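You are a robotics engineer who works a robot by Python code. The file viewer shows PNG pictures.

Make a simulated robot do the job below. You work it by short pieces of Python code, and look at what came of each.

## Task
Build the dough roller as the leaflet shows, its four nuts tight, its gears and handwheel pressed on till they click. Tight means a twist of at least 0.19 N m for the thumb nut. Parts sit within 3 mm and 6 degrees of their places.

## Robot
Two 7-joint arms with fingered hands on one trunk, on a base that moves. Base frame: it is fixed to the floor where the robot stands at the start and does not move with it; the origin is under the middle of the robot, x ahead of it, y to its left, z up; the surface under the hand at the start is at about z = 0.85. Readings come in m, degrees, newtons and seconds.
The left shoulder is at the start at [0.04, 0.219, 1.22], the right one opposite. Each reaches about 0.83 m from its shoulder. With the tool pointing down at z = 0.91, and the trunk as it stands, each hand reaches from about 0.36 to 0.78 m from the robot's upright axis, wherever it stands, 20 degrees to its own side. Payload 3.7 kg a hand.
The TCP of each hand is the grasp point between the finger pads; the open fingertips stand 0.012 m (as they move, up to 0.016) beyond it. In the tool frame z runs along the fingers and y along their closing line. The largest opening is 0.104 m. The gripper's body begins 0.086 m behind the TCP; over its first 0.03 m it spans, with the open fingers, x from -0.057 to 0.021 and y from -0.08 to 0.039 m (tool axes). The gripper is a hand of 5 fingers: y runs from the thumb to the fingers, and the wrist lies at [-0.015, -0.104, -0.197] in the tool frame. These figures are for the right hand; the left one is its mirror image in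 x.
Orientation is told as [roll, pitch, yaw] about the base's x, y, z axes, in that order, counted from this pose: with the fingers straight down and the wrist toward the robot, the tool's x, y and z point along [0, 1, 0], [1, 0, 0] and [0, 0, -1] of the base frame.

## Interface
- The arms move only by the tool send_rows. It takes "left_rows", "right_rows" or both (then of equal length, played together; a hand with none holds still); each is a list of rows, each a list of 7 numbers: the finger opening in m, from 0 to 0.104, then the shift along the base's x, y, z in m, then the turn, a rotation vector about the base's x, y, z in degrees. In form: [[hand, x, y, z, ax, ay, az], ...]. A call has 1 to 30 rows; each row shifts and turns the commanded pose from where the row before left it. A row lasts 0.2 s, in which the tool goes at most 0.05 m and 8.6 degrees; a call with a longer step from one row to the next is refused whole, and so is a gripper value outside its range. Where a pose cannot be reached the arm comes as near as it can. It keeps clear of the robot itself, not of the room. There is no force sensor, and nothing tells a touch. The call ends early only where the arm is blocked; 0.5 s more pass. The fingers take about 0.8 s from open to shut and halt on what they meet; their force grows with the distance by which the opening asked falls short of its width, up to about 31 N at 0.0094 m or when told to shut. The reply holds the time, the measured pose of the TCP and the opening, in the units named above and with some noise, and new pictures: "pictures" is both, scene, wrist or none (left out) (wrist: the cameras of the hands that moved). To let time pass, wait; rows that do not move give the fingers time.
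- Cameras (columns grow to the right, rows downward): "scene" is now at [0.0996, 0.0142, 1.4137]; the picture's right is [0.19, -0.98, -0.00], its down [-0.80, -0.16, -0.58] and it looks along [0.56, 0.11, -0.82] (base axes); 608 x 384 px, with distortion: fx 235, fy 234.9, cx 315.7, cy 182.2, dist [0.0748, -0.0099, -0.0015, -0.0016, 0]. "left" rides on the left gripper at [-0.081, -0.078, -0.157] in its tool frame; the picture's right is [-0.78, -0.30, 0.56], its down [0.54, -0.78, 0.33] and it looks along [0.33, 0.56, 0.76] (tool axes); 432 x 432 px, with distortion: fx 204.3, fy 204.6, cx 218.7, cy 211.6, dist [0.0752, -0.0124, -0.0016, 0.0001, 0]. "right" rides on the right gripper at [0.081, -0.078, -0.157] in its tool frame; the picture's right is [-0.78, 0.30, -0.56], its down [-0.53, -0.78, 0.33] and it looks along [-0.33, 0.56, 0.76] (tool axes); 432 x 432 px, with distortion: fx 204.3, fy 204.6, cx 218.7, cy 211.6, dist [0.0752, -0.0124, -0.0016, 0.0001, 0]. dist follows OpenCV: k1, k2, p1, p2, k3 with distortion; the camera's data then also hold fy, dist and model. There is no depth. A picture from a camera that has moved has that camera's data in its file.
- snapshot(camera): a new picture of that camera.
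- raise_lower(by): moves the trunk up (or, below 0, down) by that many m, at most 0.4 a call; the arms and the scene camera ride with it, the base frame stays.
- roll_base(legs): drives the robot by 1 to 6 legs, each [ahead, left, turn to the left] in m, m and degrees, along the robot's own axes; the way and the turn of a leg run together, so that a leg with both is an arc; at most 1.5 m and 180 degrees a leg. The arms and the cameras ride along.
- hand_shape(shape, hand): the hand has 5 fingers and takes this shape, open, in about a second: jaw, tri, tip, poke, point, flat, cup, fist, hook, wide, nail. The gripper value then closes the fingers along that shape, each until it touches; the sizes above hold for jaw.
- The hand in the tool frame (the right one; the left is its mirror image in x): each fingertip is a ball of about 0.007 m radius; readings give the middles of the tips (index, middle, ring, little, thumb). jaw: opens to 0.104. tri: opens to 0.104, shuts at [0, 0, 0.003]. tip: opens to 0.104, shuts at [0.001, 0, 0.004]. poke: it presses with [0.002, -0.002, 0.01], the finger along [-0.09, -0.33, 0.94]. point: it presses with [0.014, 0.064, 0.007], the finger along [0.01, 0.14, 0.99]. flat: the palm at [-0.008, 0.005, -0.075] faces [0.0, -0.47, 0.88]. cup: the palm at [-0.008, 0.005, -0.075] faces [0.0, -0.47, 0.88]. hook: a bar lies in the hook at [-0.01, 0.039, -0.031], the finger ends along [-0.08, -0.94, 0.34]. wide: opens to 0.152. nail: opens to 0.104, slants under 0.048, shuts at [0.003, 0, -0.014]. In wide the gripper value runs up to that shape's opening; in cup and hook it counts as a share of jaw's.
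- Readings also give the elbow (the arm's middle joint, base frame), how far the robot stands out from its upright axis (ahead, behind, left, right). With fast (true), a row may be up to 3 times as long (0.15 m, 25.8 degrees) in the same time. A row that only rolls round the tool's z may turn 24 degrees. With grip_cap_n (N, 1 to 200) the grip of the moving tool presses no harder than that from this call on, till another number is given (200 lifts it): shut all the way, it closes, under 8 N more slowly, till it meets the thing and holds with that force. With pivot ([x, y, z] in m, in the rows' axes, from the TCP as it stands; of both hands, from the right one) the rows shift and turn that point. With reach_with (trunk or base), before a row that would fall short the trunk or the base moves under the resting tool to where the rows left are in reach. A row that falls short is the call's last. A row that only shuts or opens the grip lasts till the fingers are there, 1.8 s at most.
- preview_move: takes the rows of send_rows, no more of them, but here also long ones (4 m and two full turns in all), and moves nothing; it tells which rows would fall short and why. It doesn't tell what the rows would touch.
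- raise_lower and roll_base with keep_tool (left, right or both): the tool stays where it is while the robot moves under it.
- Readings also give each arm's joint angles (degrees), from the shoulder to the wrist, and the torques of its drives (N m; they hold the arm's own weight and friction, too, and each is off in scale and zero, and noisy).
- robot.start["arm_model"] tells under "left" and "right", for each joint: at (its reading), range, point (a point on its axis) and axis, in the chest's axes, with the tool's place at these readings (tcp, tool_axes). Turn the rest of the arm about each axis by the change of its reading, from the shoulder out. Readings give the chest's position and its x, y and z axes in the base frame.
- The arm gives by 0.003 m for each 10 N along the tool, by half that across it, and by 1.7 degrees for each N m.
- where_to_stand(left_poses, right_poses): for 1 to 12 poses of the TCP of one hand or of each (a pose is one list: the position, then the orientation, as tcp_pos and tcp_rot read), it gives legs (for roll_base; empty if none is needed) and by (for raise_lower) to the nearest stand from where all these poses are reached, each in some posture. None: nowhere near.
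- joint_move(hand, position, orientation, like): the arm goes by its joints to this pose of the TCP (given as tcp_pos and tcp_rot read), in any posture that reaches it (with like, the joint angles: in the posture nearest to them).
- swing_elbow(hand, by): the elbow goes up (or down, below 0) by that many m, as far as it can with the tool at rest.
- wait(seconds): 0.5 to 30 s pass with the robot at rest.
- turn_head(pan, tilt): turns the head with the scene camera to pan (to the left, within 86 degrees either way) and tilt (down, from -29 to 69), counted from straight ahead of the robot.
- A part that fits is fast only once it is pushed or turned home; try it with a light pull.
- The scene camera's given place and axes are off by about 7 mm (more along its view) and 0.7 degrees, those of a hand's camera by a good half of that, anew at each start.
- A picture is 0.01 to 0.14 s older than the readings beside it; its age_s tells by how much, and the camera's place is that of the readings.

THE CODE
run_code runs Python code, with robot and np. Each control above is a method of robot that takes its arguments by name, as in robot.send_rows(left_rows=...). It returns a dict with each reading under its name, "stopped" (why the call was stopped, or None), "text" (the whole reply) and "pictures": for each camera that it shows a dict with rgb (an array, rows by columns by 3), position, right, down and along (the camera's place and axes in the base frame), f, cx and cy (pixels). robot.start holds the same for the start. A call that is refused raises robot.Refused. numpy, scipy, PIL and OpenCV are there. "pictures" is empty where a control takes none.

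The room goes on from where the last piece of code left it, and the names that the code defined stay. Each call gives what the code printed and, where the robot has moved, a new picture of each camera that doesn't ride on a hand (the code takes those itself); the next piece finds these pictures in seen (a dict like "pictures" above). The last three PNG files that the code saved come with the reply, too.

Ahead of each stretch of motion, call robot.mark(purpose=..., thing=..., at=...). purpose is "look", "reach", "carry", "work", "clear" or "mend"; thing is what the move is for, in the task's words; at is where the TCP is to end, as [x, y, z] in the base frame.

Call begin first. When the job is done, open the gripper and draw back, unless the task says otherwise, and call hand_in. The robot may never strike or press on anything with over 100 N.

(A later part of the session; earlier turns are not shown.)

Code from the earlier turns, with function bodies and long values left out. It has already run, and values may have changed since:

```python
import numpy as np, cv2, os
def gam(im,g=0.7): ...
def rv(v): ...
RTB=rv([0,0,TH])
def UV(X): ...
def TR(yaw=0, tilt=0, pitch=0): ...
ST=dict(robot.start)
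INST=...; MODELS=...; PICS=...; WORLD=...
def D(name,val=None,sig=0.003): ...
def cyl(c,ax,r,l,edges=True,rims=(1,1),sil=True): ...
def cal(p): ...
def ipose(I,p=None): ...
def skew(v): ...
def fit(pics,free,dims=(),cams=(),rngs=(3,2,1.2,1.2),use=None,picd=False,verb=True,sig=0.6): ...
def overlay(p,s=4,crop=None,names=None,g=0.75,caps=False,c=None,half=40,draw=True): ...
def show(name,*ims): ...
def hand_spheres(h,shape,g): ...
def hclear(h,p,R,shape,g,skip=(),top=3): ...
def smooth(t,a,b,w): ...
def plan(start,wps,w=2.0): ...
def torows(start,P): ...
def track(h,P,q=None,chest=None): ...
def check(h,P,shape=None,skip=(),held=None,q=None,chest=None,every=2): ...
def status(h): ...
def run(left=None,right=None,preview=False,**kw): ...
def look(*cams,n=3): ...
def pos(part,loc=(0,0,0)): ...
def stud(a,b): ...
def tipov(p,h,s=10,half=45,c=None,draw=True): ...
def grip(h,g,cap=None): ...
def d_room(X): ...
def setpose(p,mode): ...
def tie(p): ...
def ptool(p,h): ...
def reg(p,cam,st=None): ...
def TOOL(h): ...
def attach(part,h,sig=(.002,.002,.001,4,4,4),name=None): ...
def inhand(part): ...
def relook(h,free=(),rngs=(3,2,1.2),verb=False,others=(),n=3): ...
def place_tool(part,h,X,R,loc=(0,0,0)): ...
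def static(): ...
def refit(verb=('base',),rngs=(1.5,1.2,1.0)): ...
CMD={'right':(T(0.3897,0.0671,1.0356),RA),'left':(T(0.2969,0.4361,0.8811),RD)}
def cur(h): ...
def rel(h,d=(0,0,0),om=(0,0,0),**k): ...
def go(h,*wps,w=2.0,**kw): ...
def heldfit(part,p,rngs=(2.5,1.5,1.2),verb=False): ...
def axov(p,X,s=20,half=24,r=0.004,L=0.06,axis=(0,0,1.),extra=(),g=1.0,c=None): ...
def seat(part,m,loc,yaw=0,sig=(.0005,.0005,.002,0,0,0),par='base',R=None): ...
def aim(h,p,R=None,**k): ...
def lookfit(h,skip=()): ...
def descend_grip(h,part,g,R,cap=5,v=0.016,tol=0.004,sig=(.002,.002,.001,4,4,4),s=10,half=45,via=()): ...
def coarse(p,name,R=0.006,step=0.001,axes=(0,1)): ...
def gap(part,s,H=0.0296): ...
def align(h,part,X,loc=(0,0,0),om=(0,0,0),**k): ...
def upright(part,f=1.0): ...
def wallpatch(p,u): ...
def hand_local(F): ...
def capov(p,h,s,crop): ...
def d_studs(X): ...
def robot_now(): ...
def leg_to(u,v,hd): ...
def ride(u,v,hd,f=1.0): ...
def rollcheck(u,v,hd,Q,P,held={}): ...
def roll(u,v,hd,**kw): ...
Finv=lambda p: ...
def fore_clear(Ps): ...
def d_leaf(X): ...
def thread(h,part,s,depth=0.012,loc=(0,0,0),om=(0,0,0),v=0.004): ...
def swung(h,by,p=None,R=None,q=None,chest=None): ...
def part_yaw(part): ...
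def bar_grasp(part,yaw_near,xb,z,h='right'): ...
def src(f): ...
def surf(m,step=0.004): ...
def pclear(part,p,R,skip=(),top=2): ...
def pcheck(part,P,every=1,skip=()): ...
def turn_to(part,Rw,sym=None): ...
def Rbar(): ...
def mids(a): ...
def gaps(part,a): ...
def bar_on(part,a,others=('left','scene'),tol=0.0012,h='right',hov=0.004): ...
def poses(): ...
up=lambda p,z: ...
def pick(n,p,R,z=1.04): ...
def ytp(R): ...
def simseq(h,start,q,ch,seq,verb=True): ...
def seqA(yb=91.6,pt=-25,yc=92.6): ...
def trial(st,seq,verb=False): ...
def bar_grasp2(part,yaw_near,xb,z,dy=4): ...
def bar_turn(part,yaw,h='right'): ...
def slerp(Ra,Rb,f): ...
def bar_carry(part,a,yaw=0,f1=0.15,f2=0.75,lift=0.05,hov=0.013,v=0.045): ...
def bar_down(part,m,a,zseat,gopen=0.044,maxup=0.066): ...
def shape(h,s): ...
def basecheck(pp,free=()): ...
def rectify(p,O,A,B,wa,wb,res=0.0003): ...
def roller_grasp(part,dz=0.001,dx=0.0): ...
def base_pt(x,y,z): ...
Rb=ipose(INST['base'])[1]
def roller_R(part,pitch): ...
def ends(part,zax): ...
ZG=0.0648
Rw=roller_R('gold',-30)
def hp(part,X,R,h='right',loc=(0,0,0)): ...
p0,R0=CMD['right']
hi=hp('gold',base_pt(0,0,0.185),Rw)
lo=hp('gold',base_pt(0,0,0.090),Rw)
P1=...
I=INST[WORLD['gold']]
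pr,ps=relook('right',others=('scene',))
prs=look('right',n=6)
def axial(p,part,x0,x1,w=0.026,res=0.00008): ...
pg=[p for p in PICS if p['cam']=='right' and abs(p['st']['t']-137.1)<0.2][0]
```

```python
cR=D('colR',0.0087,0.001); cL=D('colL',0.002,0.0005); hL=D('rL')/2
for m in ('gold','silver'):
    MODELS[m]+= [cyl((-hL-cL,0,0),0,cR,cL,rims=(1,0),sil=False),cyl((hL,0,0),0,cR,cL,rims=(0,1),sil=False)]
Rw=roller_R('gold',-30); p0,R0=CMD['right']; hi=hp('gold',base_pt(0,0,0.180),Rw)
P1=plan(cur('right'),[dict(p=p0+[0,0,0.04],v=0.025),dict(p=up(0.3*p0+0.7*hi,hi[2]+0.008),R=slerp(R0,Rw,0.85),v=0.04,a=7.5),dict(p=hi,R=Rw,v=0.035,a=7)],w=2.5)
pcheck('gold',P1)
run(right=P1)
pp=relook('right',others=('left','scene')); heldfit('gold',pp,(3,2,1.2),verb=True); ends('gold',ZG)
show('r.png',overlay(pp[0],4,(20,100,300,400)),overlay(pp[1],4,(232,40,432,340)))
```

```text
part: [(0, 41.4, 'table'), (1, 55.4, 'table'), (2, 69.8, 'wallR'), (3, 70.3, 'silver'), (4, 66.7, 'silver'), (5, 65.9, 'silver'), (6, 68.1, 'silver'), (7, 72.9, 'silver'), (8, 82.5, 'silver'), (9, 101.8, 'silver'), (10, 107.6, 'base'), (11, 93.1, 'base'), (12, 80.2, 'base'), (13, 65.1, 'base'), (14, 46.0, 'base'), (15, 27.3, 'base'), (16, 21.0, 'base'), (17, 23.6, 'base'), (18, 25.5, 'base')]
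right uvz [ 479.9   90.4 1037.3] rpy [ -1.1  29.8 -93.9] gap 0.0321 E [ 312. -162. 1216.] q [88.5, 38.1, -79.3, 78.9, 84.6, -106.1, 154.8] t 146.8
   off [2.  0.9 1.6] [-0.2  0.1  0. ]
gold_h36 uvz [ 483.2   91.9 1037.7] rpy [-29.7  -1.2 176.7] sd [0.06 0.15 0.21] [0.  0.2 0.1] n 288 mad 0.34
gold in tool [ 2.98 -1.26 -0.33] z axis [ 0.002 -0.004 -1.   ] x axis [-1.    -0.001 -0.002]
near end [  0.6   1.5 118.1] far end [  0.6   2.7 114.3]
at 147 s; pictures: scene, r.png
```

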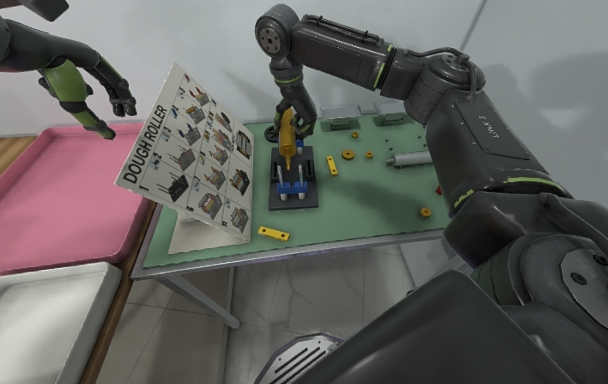

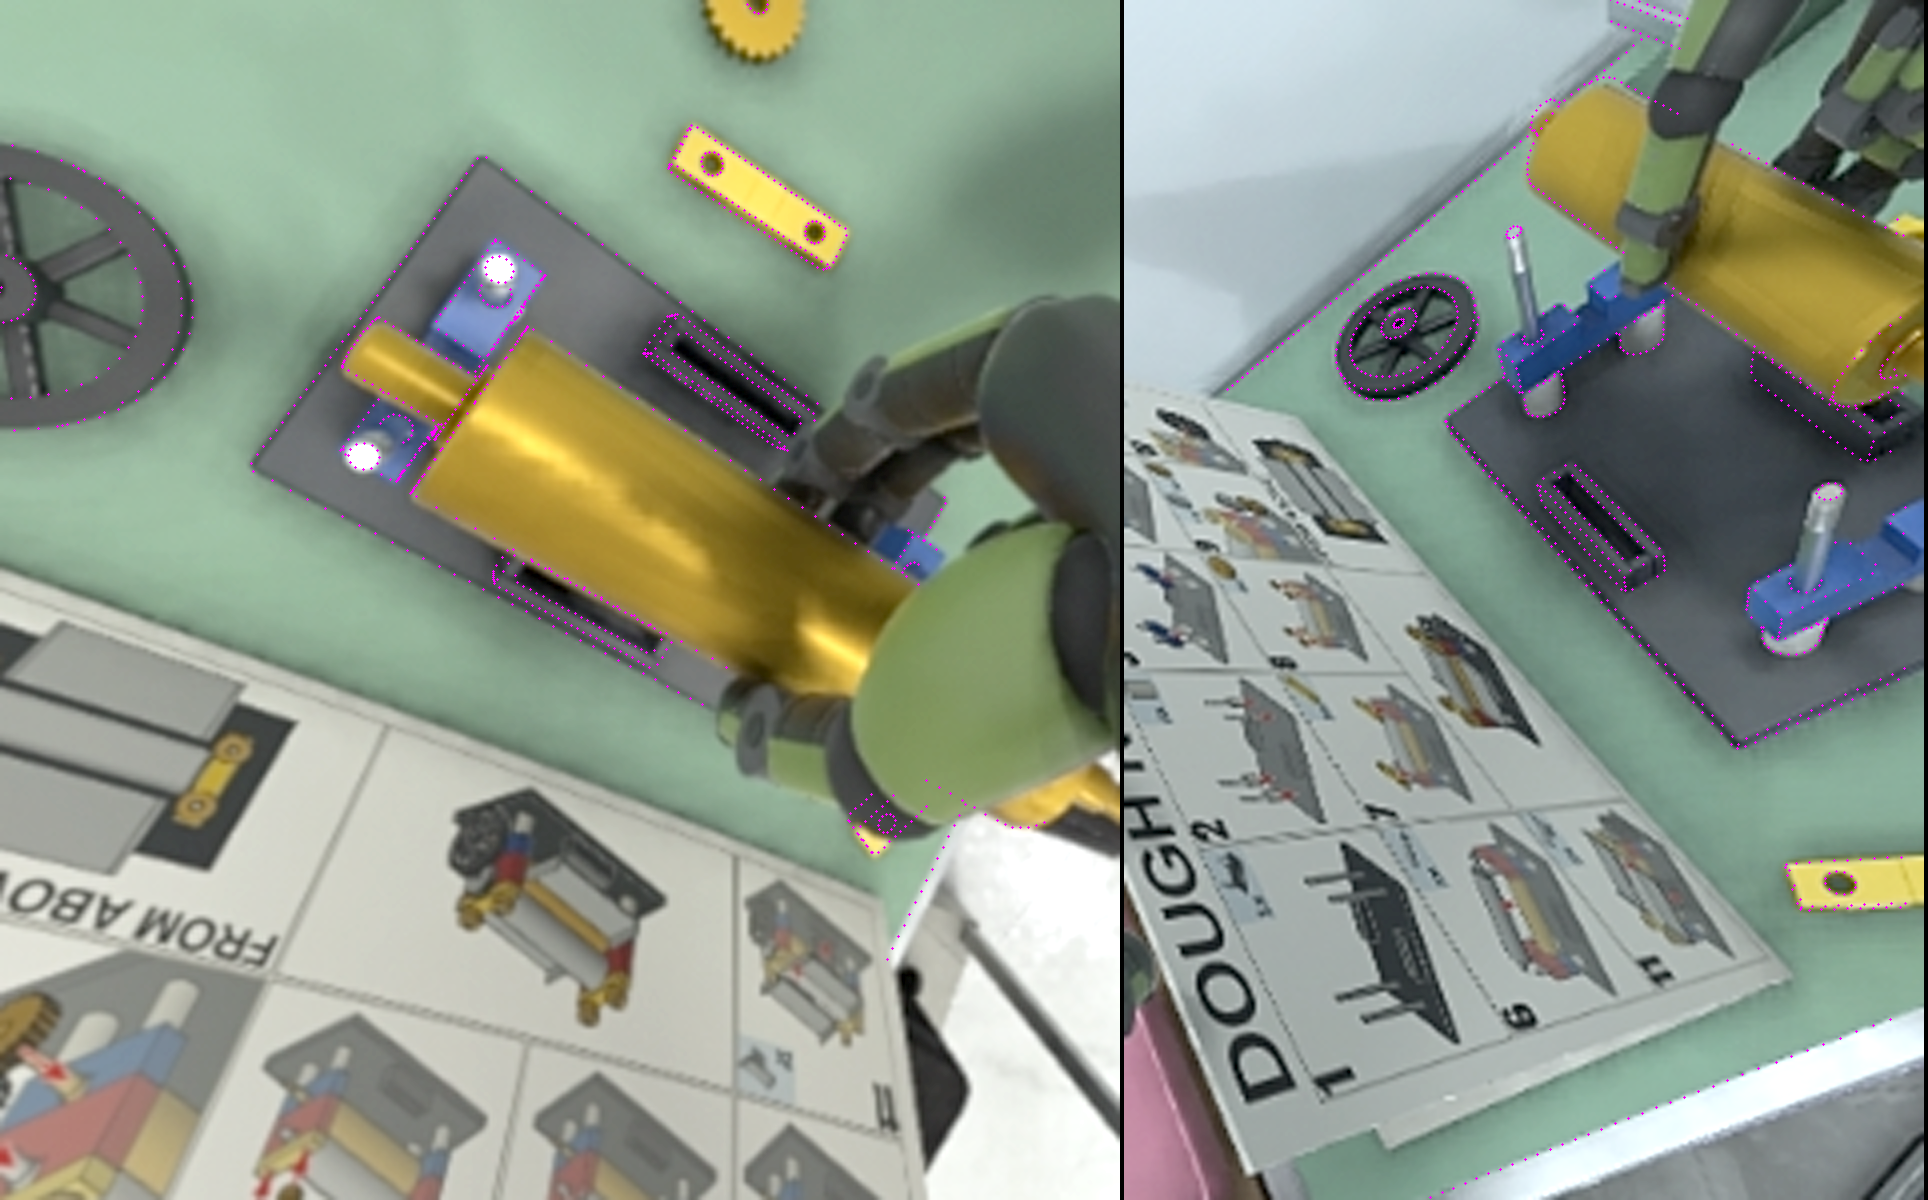

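```python
def rom(part,f=1.0): return f*np.degrees(np.cross(ipose(INST[WORLD[part]])[1][:,0],-ipose(INST['base'])[1][:,0]))
def rgo(part,z,v,f=1.0,dx=0,dy=0,w=1.5): go('right',align('right',part,base_pt(dx,dy,z),om=rom(part,f),v=v),w=w)
def rlook(part,zax,show_=True):
    pp=relook('right',others=('left','scene')); heldfit(part,pp,(2,1.2,1.2)); ends(part,zax)
    if show_: show('r.png',overlay(pp[0],9,c=base_pt(0.08,0,zax),half=48),overlay(pp[1],7,c=base_pt(-0.085,0,zax),half=52),overlay(pp[2],16,c=base_pt(-0.09,0,zax),half=12))
    return pp
rgo('gold',0.091,0.022,w=2); pp=rlook('gold',ZG)
```

```text
right uvz [478.8  86.6 946.4] rpy [  0.3  29.8 -93.6] gap 0.0316 E [ 306. -171. 1178.] q [79.5, 39.5, -82.5, 81.0, 78.6, -95.9, 156.3] t 148.6
   off [ 1.7 -1.   0.7] [-0.2  0.1  0. ]
gold in tool [ 3.05 -1.06  0.73] z axis [ 0.021 -0.004 -1.   ] x axis [-1.    -0.002 -0.021]
near end [-0.8 -2.8 25.4] far end [-0.9 -1.5 22.6]
at 149 s; pictures: scene, r.png
```

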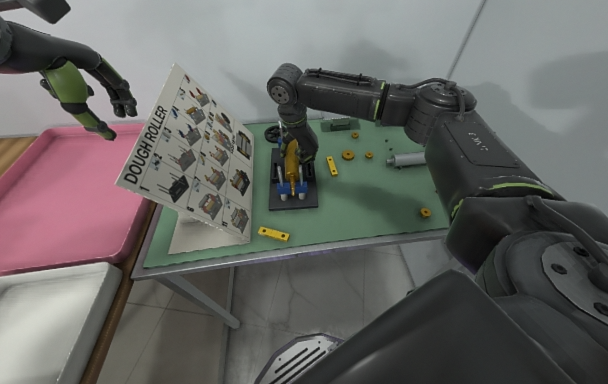

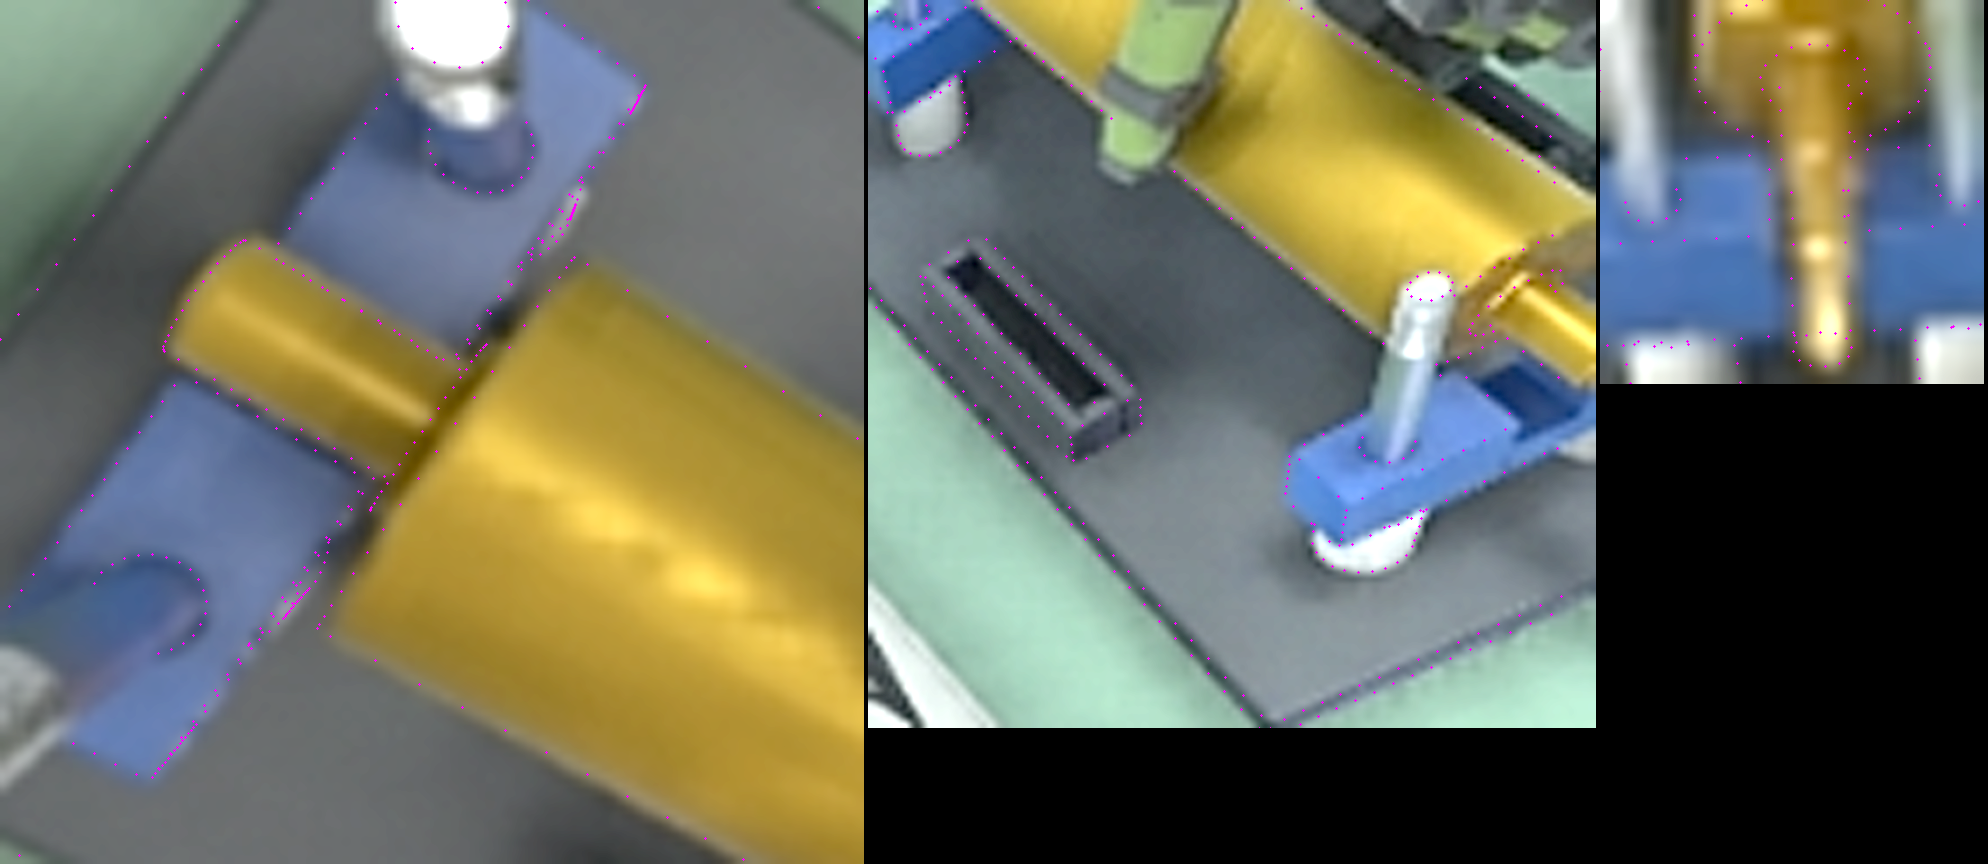

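```python
for m in ('gold','silver'):
    for pr_ in MODELS[m][-2:]: pr_['edges']=False
I=INST[WORLD['gold']]; I['t'][0]=0.0023
heldfit('gold',pp,(1.2,1.0,1.0),verb=True); ends('gold',ZG)
def topview(p,x0,x1,z,w=0.032,res=0.00008):
    c=base_pt((x0+x1)/2,0,z); im=gam(rectify(p,c,Rb[:,0],-Rb[:,1],(x1-x0)/2,w,res),0.7).copy()
    for x in np.arange(np.ceil(x0/0.005)*0.005,x1,0.005):
        i=int((x-x0)/res); cv2.line(im,(i,0),(i,25),(255,0,0),1); cv2.putText(im,'%d'%round(x*1e3),(i-18,42),0,0.5,(255,0,0),1)
    for y in np.arange(-0.03,0.031,0.005):
        j=int((w-y)/res); cv2.line(im,(0,j),(25,j),(255,0,0),1); cv2.putText(im,'%d'%round(y*1e3),(28,j+5),0,0.5,(255,0,0),1)
    return im
print('camera in base frame',(Rb.T@(cal(pp[0])['position']-base_pt(0,0,0))*1e3).round(1))
show('a.png',topview(pp[0],0.065,0.11,0.071),topview(pp[0],0.065,0.11,0.089),overlay(pp[0],8,c=base_pt(0.08,0,ZG),half=48))
```

```text
gold_h36 uvz [481.5  87.9 945.6] rpy [-29.6  -0.9 176.8] sd [0.11 0.15 0.22] [0.  0.2 0.1] n 228 mad 0.22
gold in tool [ 3.03 -1.16  0.76] z axis [ 0.021 -0.004 -1.   ] x axis [-1.    -0.001 -0.021]
near end [-0.9 -2.8 25.4] far end [-0.9 -1.3 22.6]
camera in base frame [ 79.  -12.1 263.6]
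at 149 s; pictures: a.png
```

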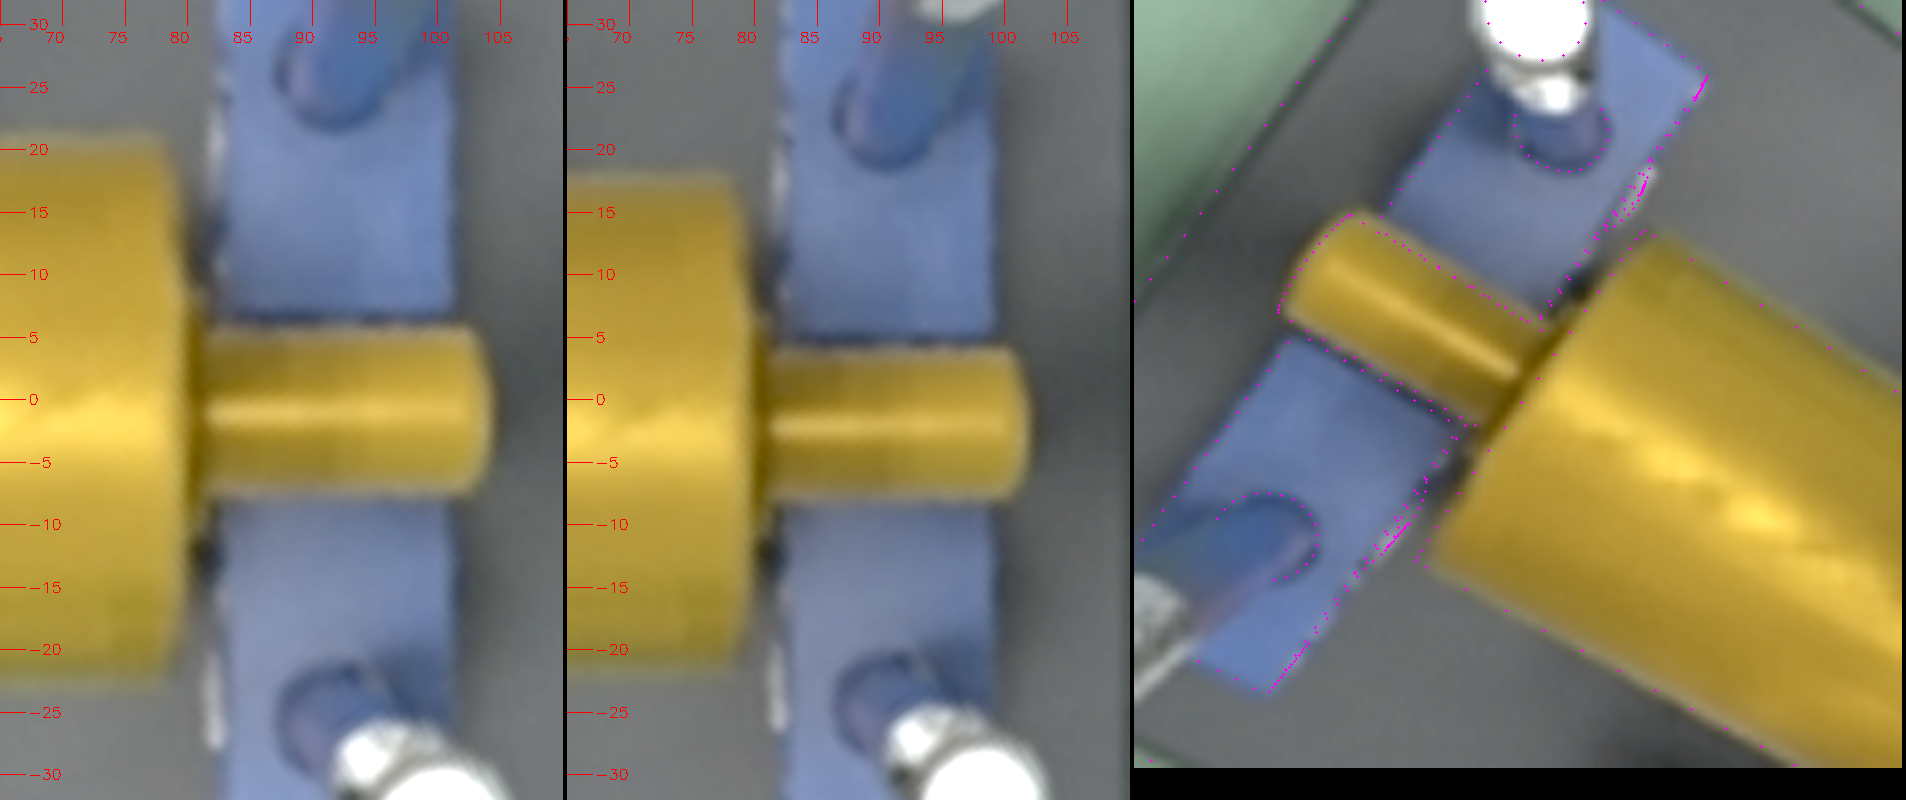

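```python
rgo('gold',0.0815,0.004,dx=-0.0002); pp=rlook('gold',ZG,False)
show('a.png',topview(pp[0],0.065,0.11,0.080),overlay(pp[1],7,c=base_pt(-0.085,0,ZG),half=52),overlay(pp[2],22,c=base_pt(-0.09,0,ZG),half=15))
```

```text
right uvz [479.6  89.9 938.8] rpy [  1.   30.  -93.7] gap 0.0316 E [ 305. -170. 1173.] q [78.8, 39.3, -82.6, 81.0, 77.7, -94.9, 157.1] t 149.7
   off [1.6 0.3 0.5] [-0.   0.4  0. ]
gold in tool [ 3.09 -1.41  0.37] z axis [ 0.022 -0.003 -1.   ] x axis [-1.    -0.005 -0.022]
near end [ 0.2  0.4 18.5] far end [ 0.2 -0.2 17.3]
at 150 s; pictures: scene, a.png
```

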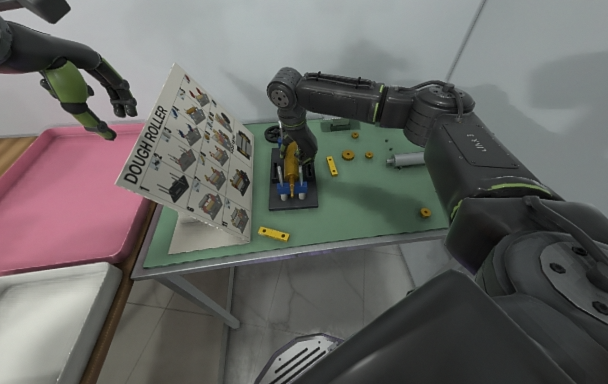

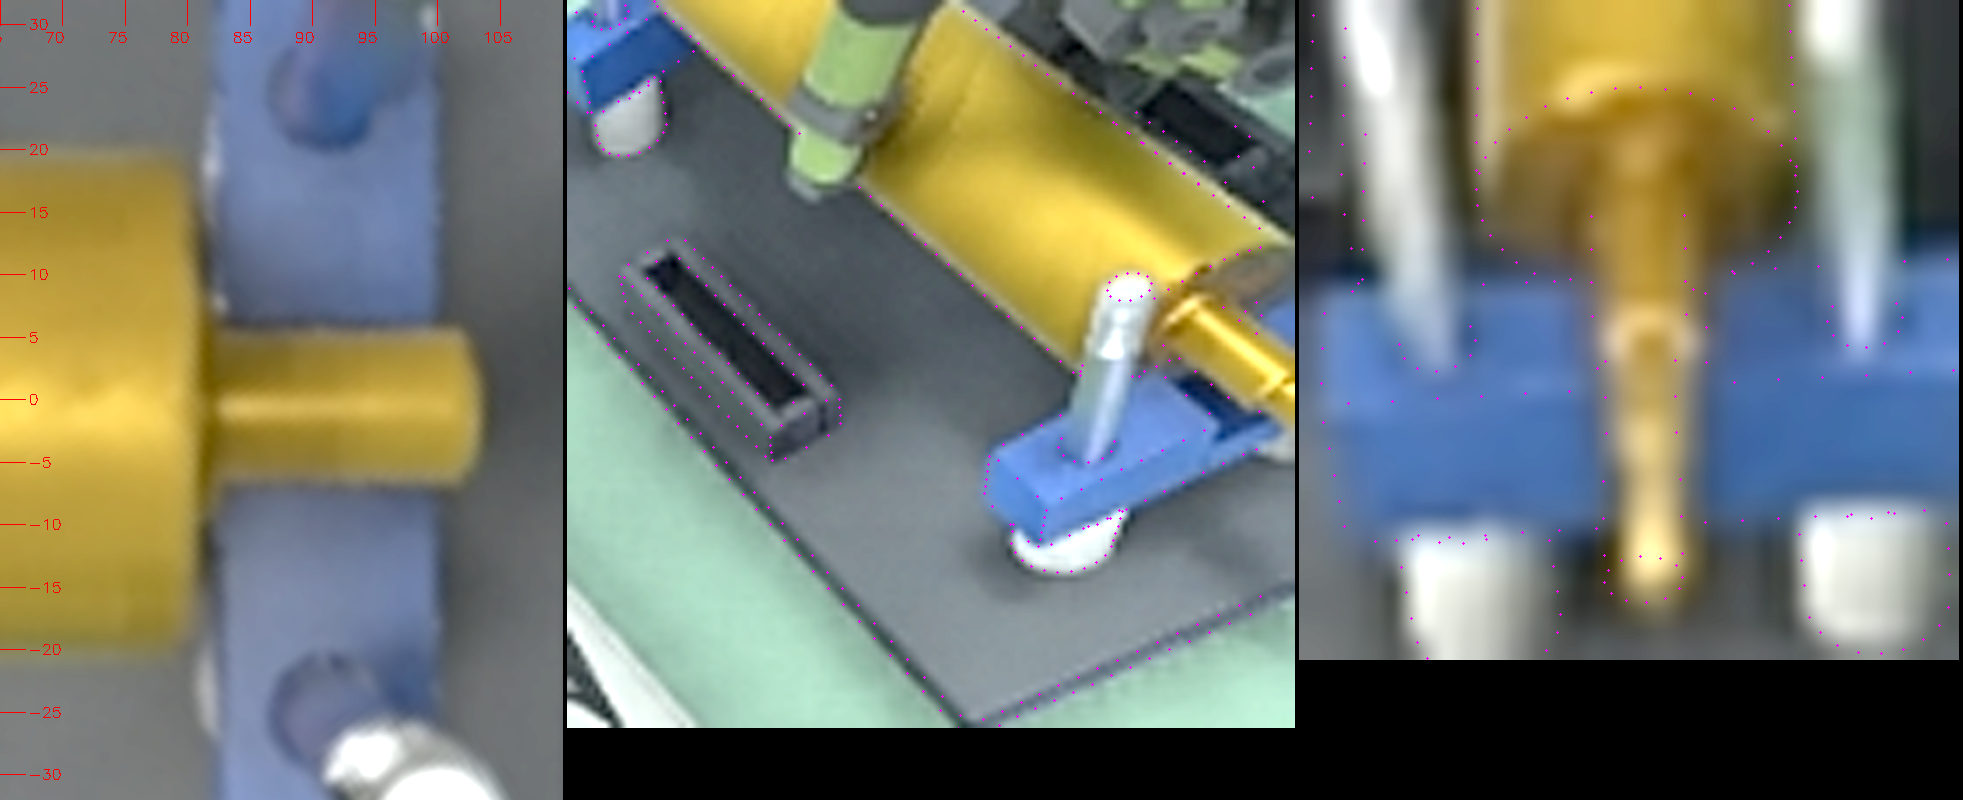

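```python
go('right',align('right','gold',base_pt(-0.0005,0,0.0795),om=rom('gold',0.7),v=0.003),align('right','gold',base_pt(-0.0005,0.0003,ZG+0.0003),om=rom('gold',0.7),v=0.004),w=1.2)
pp=rlook('gold',ZG,False)
show('a.png',topview(pp[0],0.065,0.11,0.068),overlay(pp[1],7,c=base_pt(-0.085,0,ZG),half=52),overlay(pp[2],22,c=base_pt(-0.09,0,ZG),half=15))
```

```text
right uvz [479.3  89.7 921.2] rpy [  1.5  30.  -93.6] gap 0.0316 E [ 308. -168. 1164.] q [77.0, 39.1, -83.0, 80.8, 76.2, -93.0, 157.3] t 151.9
   off [ 2.  -0.1  0.5] [-0.   0.2 -0.3]
gold in tool [ 3.21 -1.34  0.52] z axis [ 0.018 -0.004 -1.   ] x axis [-1.    -0.003 -0.018]
near end [-0.3  0.6 -0.7] far end [-0.3 -0.   0.2]
at 152 s; pictures: scene, a.png
```

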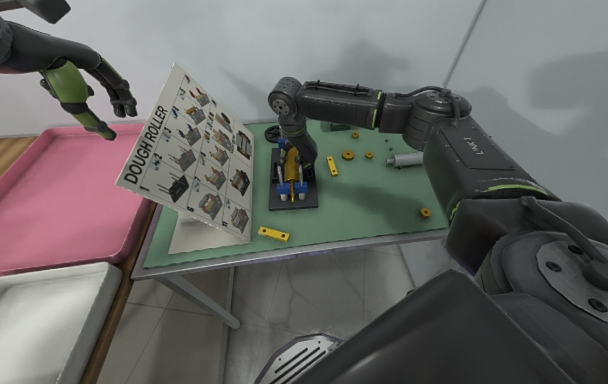

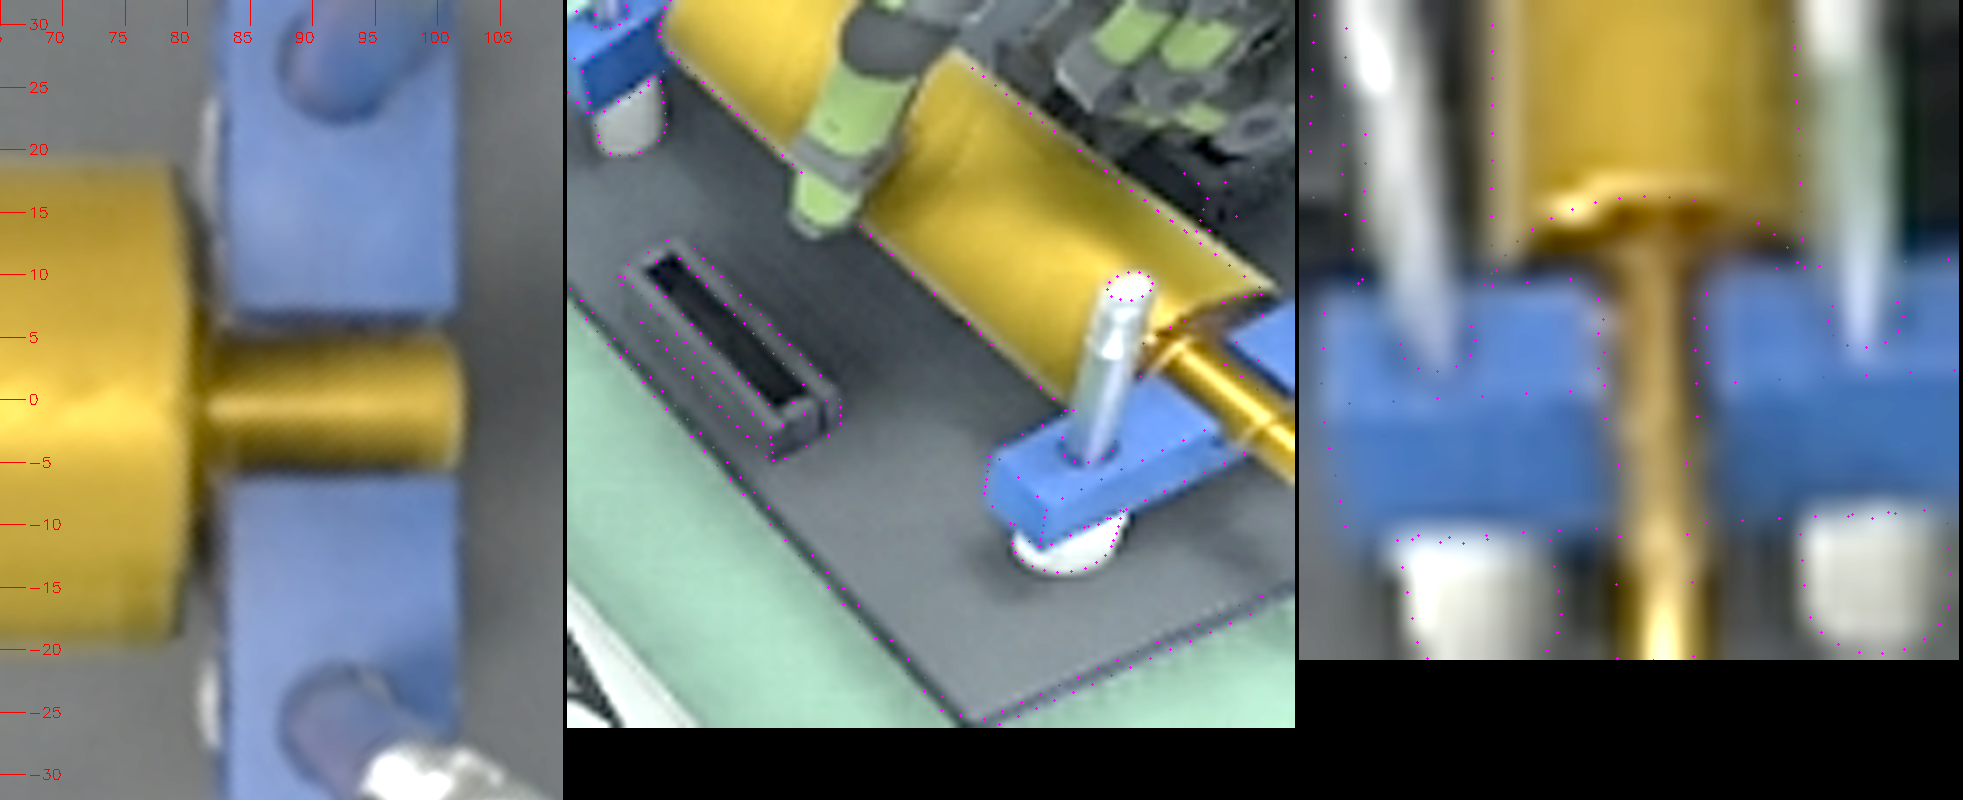

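```python
robot.mark(purpose='clear',thing='gold roller',at=[float(x) for x in CMD['right'][0]-CMD['right'][1][:,2]*0.05])
grip('right',0.060)
seat('gold','gold',(0,0,ZG),180,sig=(.001,.0005,.002,0,0.5,0.5))
pp=relook('right',['gold'],others=('left','scene'),verb=True); ends('gold',ZG)
g2,R2,y2=bar_grasp2('red2',0,0.007,0.029); print(UV(g2)*1e3,y2,hclear('right',g2,R2,'jaw',0.044,top=5))
p0,R0=CMD['right']; p1=p0-R0[:,2]*0.045; p2=up(p1,1.035)+RTB@[0,-0.02,0]
P=plan(cur('right'),[dict(p=p1,v=0.025),dict(p=p2,v=0.04,R=slerp(R0,R2,0.1)),dict(p=up(0.15*p2+0.85*g2,1.01),R=slerp(R0,R2,0.9),v=0.045,a=8),dict(p=g2+[0,0,0.085],R=R2,v=0.04)],w=2.5)
check('right',P); run(right=P,preview=True)
```

```text
right uvz [478.8  89.3 921.7] rpy [  1.7  30.  -93.5] gap 0.061 E [ 308. -168. 1164.] q [77.0, 39.1, -83.0, 80.8, 76.1, -93.0, 157.3] t 153.4
   tips [[0.0086, 0.0373, 0.0041], [-0.0095, 0.0386, 0.0041], [-0.0243, -0.0074, -0.0566], [-0.0371, -0.0081, -0.0626], [-0.0004, -0.037, 0.0027]]
gold_s37 uvz [482.4  90.1 922.5] rpy [  0.   -0.1 176.1] sd [0.11 0.11 0.39] [0.  0.2 0.1] n 205 mad 0.37
near end [-0.1  0.6  1.1] far end [-0.1 -0.2  0.7]
[ 311.9401 -412.0239  885.7664] 6.13421635337599 [(12.2, 'red1', 'ix2'), (13.2, 'red2', 'ix2'), (18.0, 'table', 'mid2'), (41.9, 'wallR', 'wrist'), (105.4, 'silver', 'mid1')]
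0 [477.  87. 925.] g60 E [ 304. -170. 1165.] q [ 77.  39. -83.  81.  76. -93. 157.] arm [221. 282. 287. 246. 103.] [(7.8, 'base', 'mid2'), (10.1, 'gold', 'thb2')] 
2 [475.  69. 962.] g60 E [ 302. -188. 1182.] q [ 80.  43. -82.  85.  78. -97. 155.] arm [254. 264. 290. 263. 138.] [(27.9, 'gold', 'mid2'), (30.8, 'base', 'lit1')] 
4 [ 471.   41. 1020.] g60 E [ 295. -212. 1209.] q [  86.   48.  -81.   90.   79. -103.  147.] arm [304. 240. 302. 290. 193.] [(74.8, 'base', 'thb2'), (84.6, 'gold', 'ix2')] 
6 [ 450.  -23. 1030.] g60 E [ 262. -273. 1216.] q [  88.   60.  -81.  103.   76. -102.  132.] arm [360. 179. 337. 297. 212.] [(77.0, 'base', 'thb2'), (119.9, 'gold', 'thb2')] 
8 [ 423.  -98. 1026.] g60 E [ 203. -336. 1218.] q [ 87.  76. -82. 114.  71. -95. 114.] arm [418. 116. 378. 299. 238.] [(132.2, 'base', 'thb2'), (145.6, 'table', 'mid2')] 
10 [ 397. -172. 1021.] g60 E [ 124. -384. 1222.] q [ 86.  93. -83. 122.  67. -85.  92.] arm [470.  68. 418. 313. 285.] [(126.1, 'silver', 'mid2'), (144.0, 'table', 'mid2')] 
12 [ 371. -246. 1016.] g60 E [  37. -406. 1230.] q [ 85. 109. -85. 123.  68. -69.  66.] arm [470.  46. 457. 319. 348.] [(121.3, 'red1', 'mid2'), (127.8, 'silver', 'ix2')] 
14 [ 345. -320. 1010.] g60 E [ -34. -406. 1235.] q [ 84. 122. -89. 118.  77. -54.  33.] arm [470.  46. 494. 310. 421.] [(99.5, 'red1', 'mid2'), (122.7, 'red2', 'thb2')] 
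16 [ 321. -386.  985.] g60 E [ -70. -400. 1228.] q [ 87. 128. -96. 109.  91. -45.  -1.] arm [470.  52. 523. 282. 484.] [(68.8, 'wallR', 'palm3'), (76.6, 'red1', 'mid2')] 
18 [ 312. -412.  971.] g60 E [ -77. -398. 1218.] q [  90.  129. -100.  104.   97.  -44.  -14.] arm [470.  31. 533. 266. 508.] [(41.9, 'wallR', 'wrist'), (65.8, 'red1', 'ix2')] 
19 rows: every row is in reach
at 153 s; pictures: scene
```

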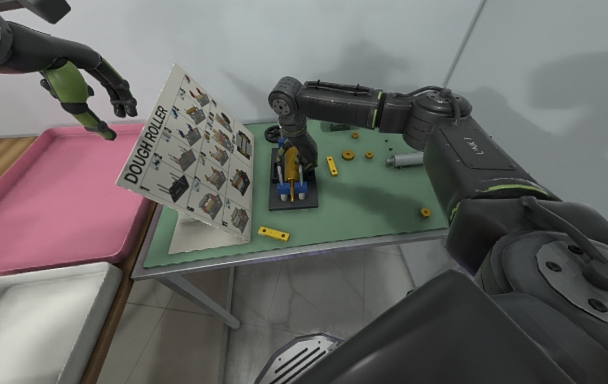

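```python
robot.mark(purpose='reach',thing='red block',at=[float(x) for x in g2])
run(right=P)
shape('right','jaw')
ps=relook('right',['red1','red2'],verb=True,others=('scene',))
g2,R2,y2=bar_grasp2('red2',0,0.007,0.029); print(UV(g2)*1e3,y2,hclear('right',g2,R2,'jaw',0.042,top=5))
show('r.png',overlay(ps[0],2),overlay(ps[1],4,(330,60,560,270)))
```

```text
right uvz [ 309.8 -412.4  973.5] rpy [0.1 0.1 6. ] gap 0.061 E [ -82. -398. 1214.] q [90.8, 130.4, -98.5, 104.8, 95.6, -46.1, -13.5] t 158.0
   off [-2.1 -0.4  2.7] [ 0.1  0.1 -0.1]
right uvz [ 309.9 -412.2  973.5] rpy [0.1 0.1 6. ] gap 0.0959 E [ -83. -397. 1213.] q [90.8, 130.3, -98.5, 104.8, 95.6, -46.1, -13.4] t 158.9
red1 uvz [ 366.8 -363.5  856.8] rpy [  0.   -0.  109.7] sd [0.16 0.17 0.  ] [0.  0.  0.3] n 164 mad 0.12
red2 uvz [ 311.9 -419.2  856.8] rpy [ 0.  -0.  92.1] sd [0.15 0.2  0.  ] [0.  0.  0.2] n 174 mad 0.13
[ 312.1822 -412.1229  885.7664] 6.133683685965096 [(12.2, 'red2', 'ix2'), (12.7, 'red1', 'ix2'), (18.0, 'table', 'mid2'), (41.9, 'wallR', 'wrist'), (105.6, 'silver', 'mid1')]
at 159 s; pictures: scene, r.png
```

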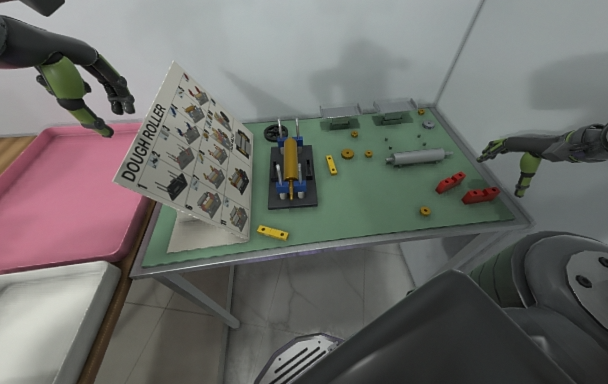

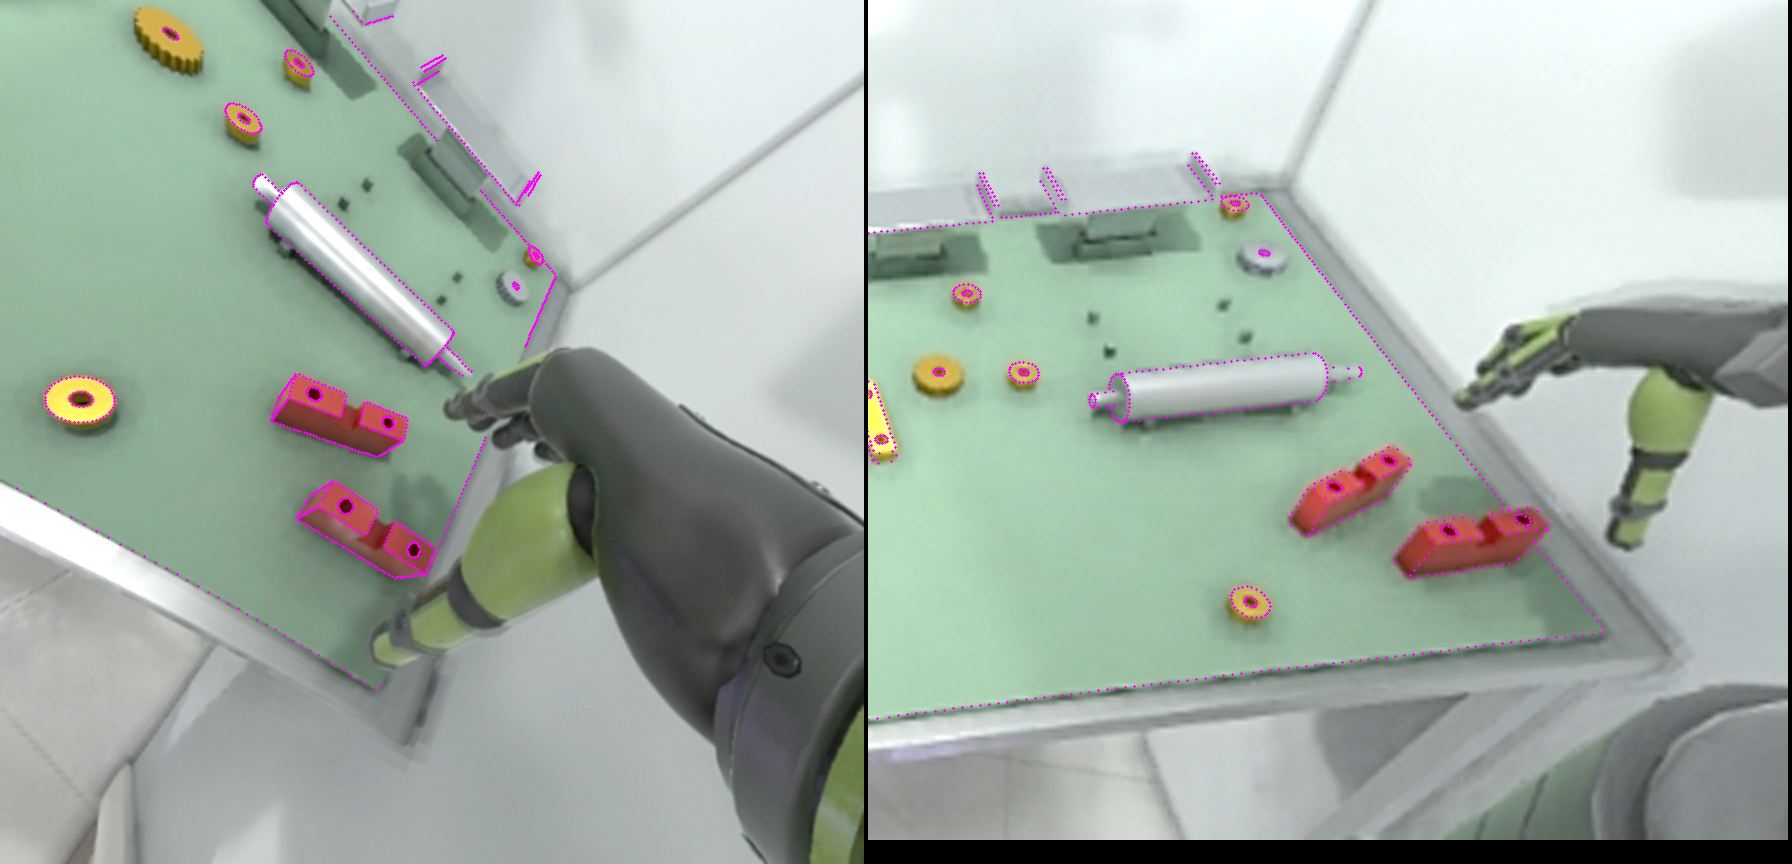

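```python
via=[aim('right',g2+[0,0,0.065],R2,g=0.042,v=0.012)]
q=descend_grip('right','red2',g2,R2,cap=6,s=8,half=55,via=via)
w,P=bar_carry('red2',1,lift=0.07,f2=0.72)
check('right',P,held=0.018,every=3); pcheck('red2',P); run(right=P,preview=True)
```

```text
right uvz [ 315.5 -412.   884. ] rpy [0.1 0.1 6. ] gap 0.0426 E [ -57. -402. 1188.] q [96.2, 126.0, -116.8, 99.0, 92.9, -32.8, -16.0] t 161.2
   off [1.  0.  0.1] [ 0.1  0.1 -0.1]
goal in tool [ 0.7 -3.4 -1.8]
right uvz [ 315.9 -411.8  884.5] rpy [0.1 0.1 6. ] gap 0.0117 E [ -57. -402. 1188.] q [96.2, 126.0, -116.7, 99.0, 92.8, -32.8, -16.0] t 163.1
   tips [[0.0055, 0.0082, 0.0046], [-0.0108, 0.0059, 0.0038], [-0.0275, 0.0084, 0.0004], [-0.0433, 0.0059, -0.0118], [-0.0001, -0.0238, 0.0033]]
red2 in tool [-6.39 -4.83 27.95] z axis [-0. -0. -1.] x axis [ 0.998  0.069 -0.   ]
red2 in tool [-6.45 -6.79 27.59] z axis [ 0.004 -0.021 -1.   ] x axis [0.993 0.118 0.001]
0 [ 315. -412.  887.] g0 E [ -59. -405. 1190.] q [  96.  126. -117.   99.   92.  -33.  -15.] arm [473.  31. 531. 182. 481.] [(15.4, 'red1', 'ix1'), (19.0, 'table', 'mid2')] 
3 [ 325. -392.  943.] g0 E [ -62. -406. 1208.] q [  91.  126. -105.  106.   90.  -40.   -7.] arm [473.  46. 520. 239. 478.] [(41.0, 'red1', 'ix2'), (62.3, 'wallR', 'wrist')] 
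6 [ 379. -289.  984.] g0 E [   3. -412. 1219.] q [ 88. 114. -96. 116.  73. -49.  24.] arm [473.  40. 465. 281. 384.] [(83.4, 'red1', 'thb2'), (111.3, 'silver', 'mid2')] 
9 [ 439. -176. 1017.] g0 E [ 116. -390. 1217.] q [ 90.  94. -91. 116.  64. -63.  46.] arm [473.  62. 404. 305. 293.] [(121.6, 'silver', 'ring2'), (148.3, 'nutA', 'mid2')] 
12 [ 498.  -64. 1047.] g0 E [ 222. -320. 1224.] q [ 93.  71. -88. 106.  63. -73.  57.] arm [415. 132. 345. 305. 237.] [(125.0, 'base', 'ix2'), (154.4, 'blue2', 'ix2')] 
15 [ 542.   20. 1047.] g0 E [ 279. -244. 1227.] q [ 93.  53. -89.  92.  61. -74.  60.] arm [342. 208. 300. 306. 208.] [(45.3, 'base', 'ix2'), (107.4, 'gold', 'ix2')] 
18 [ 577.   86. 1041.] g0 E [ 306. -173. 1227.] q [ 92.  40. -89.  76.  61. -72.  59.] arm [282. 279. 265. 306. 197.] [(34.8, 'base', 'ix2'), (90.2, 'gold', 'thb2')] 
19 [ 580.   91. 1041.] g0 E [ 308. -167. 1227.] q [ 92.  39. -89.  75.  61. -72.  59.] arm [277. 285. 262. 306. 197.] [(33.9, 'base', 'ix2'), (89.9, 'gold', 'thb2')] 
part: [(0, 2.2, 'table'), (1, 12.3, 'table'), (2, 34.1, 'table'), (3, 31.6, 'red1'), (4, 37.1, 'red1'), (5, 48.4, 'red1'), (6, 59.2, 'red1'), (7, 77.3, 'red1'), (8, 102.3, 'silver'), (9, 104.1, 'silver'), (10, 119.2, 'silver'), (11, 143.7, 'cap1'), (12, 111.5, 'base'), (13, 78.8, 'base'), (14, 51.4, 'base'), (15, 29.6, 'base'), (16, 19.1, 'base'), (17, 13.9, 'base'), (18, 12.6, 'base'), (19, 12.1, 'base')]
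20 rows: every row is in reach
at 163 s; pictures: scene, r.png
```

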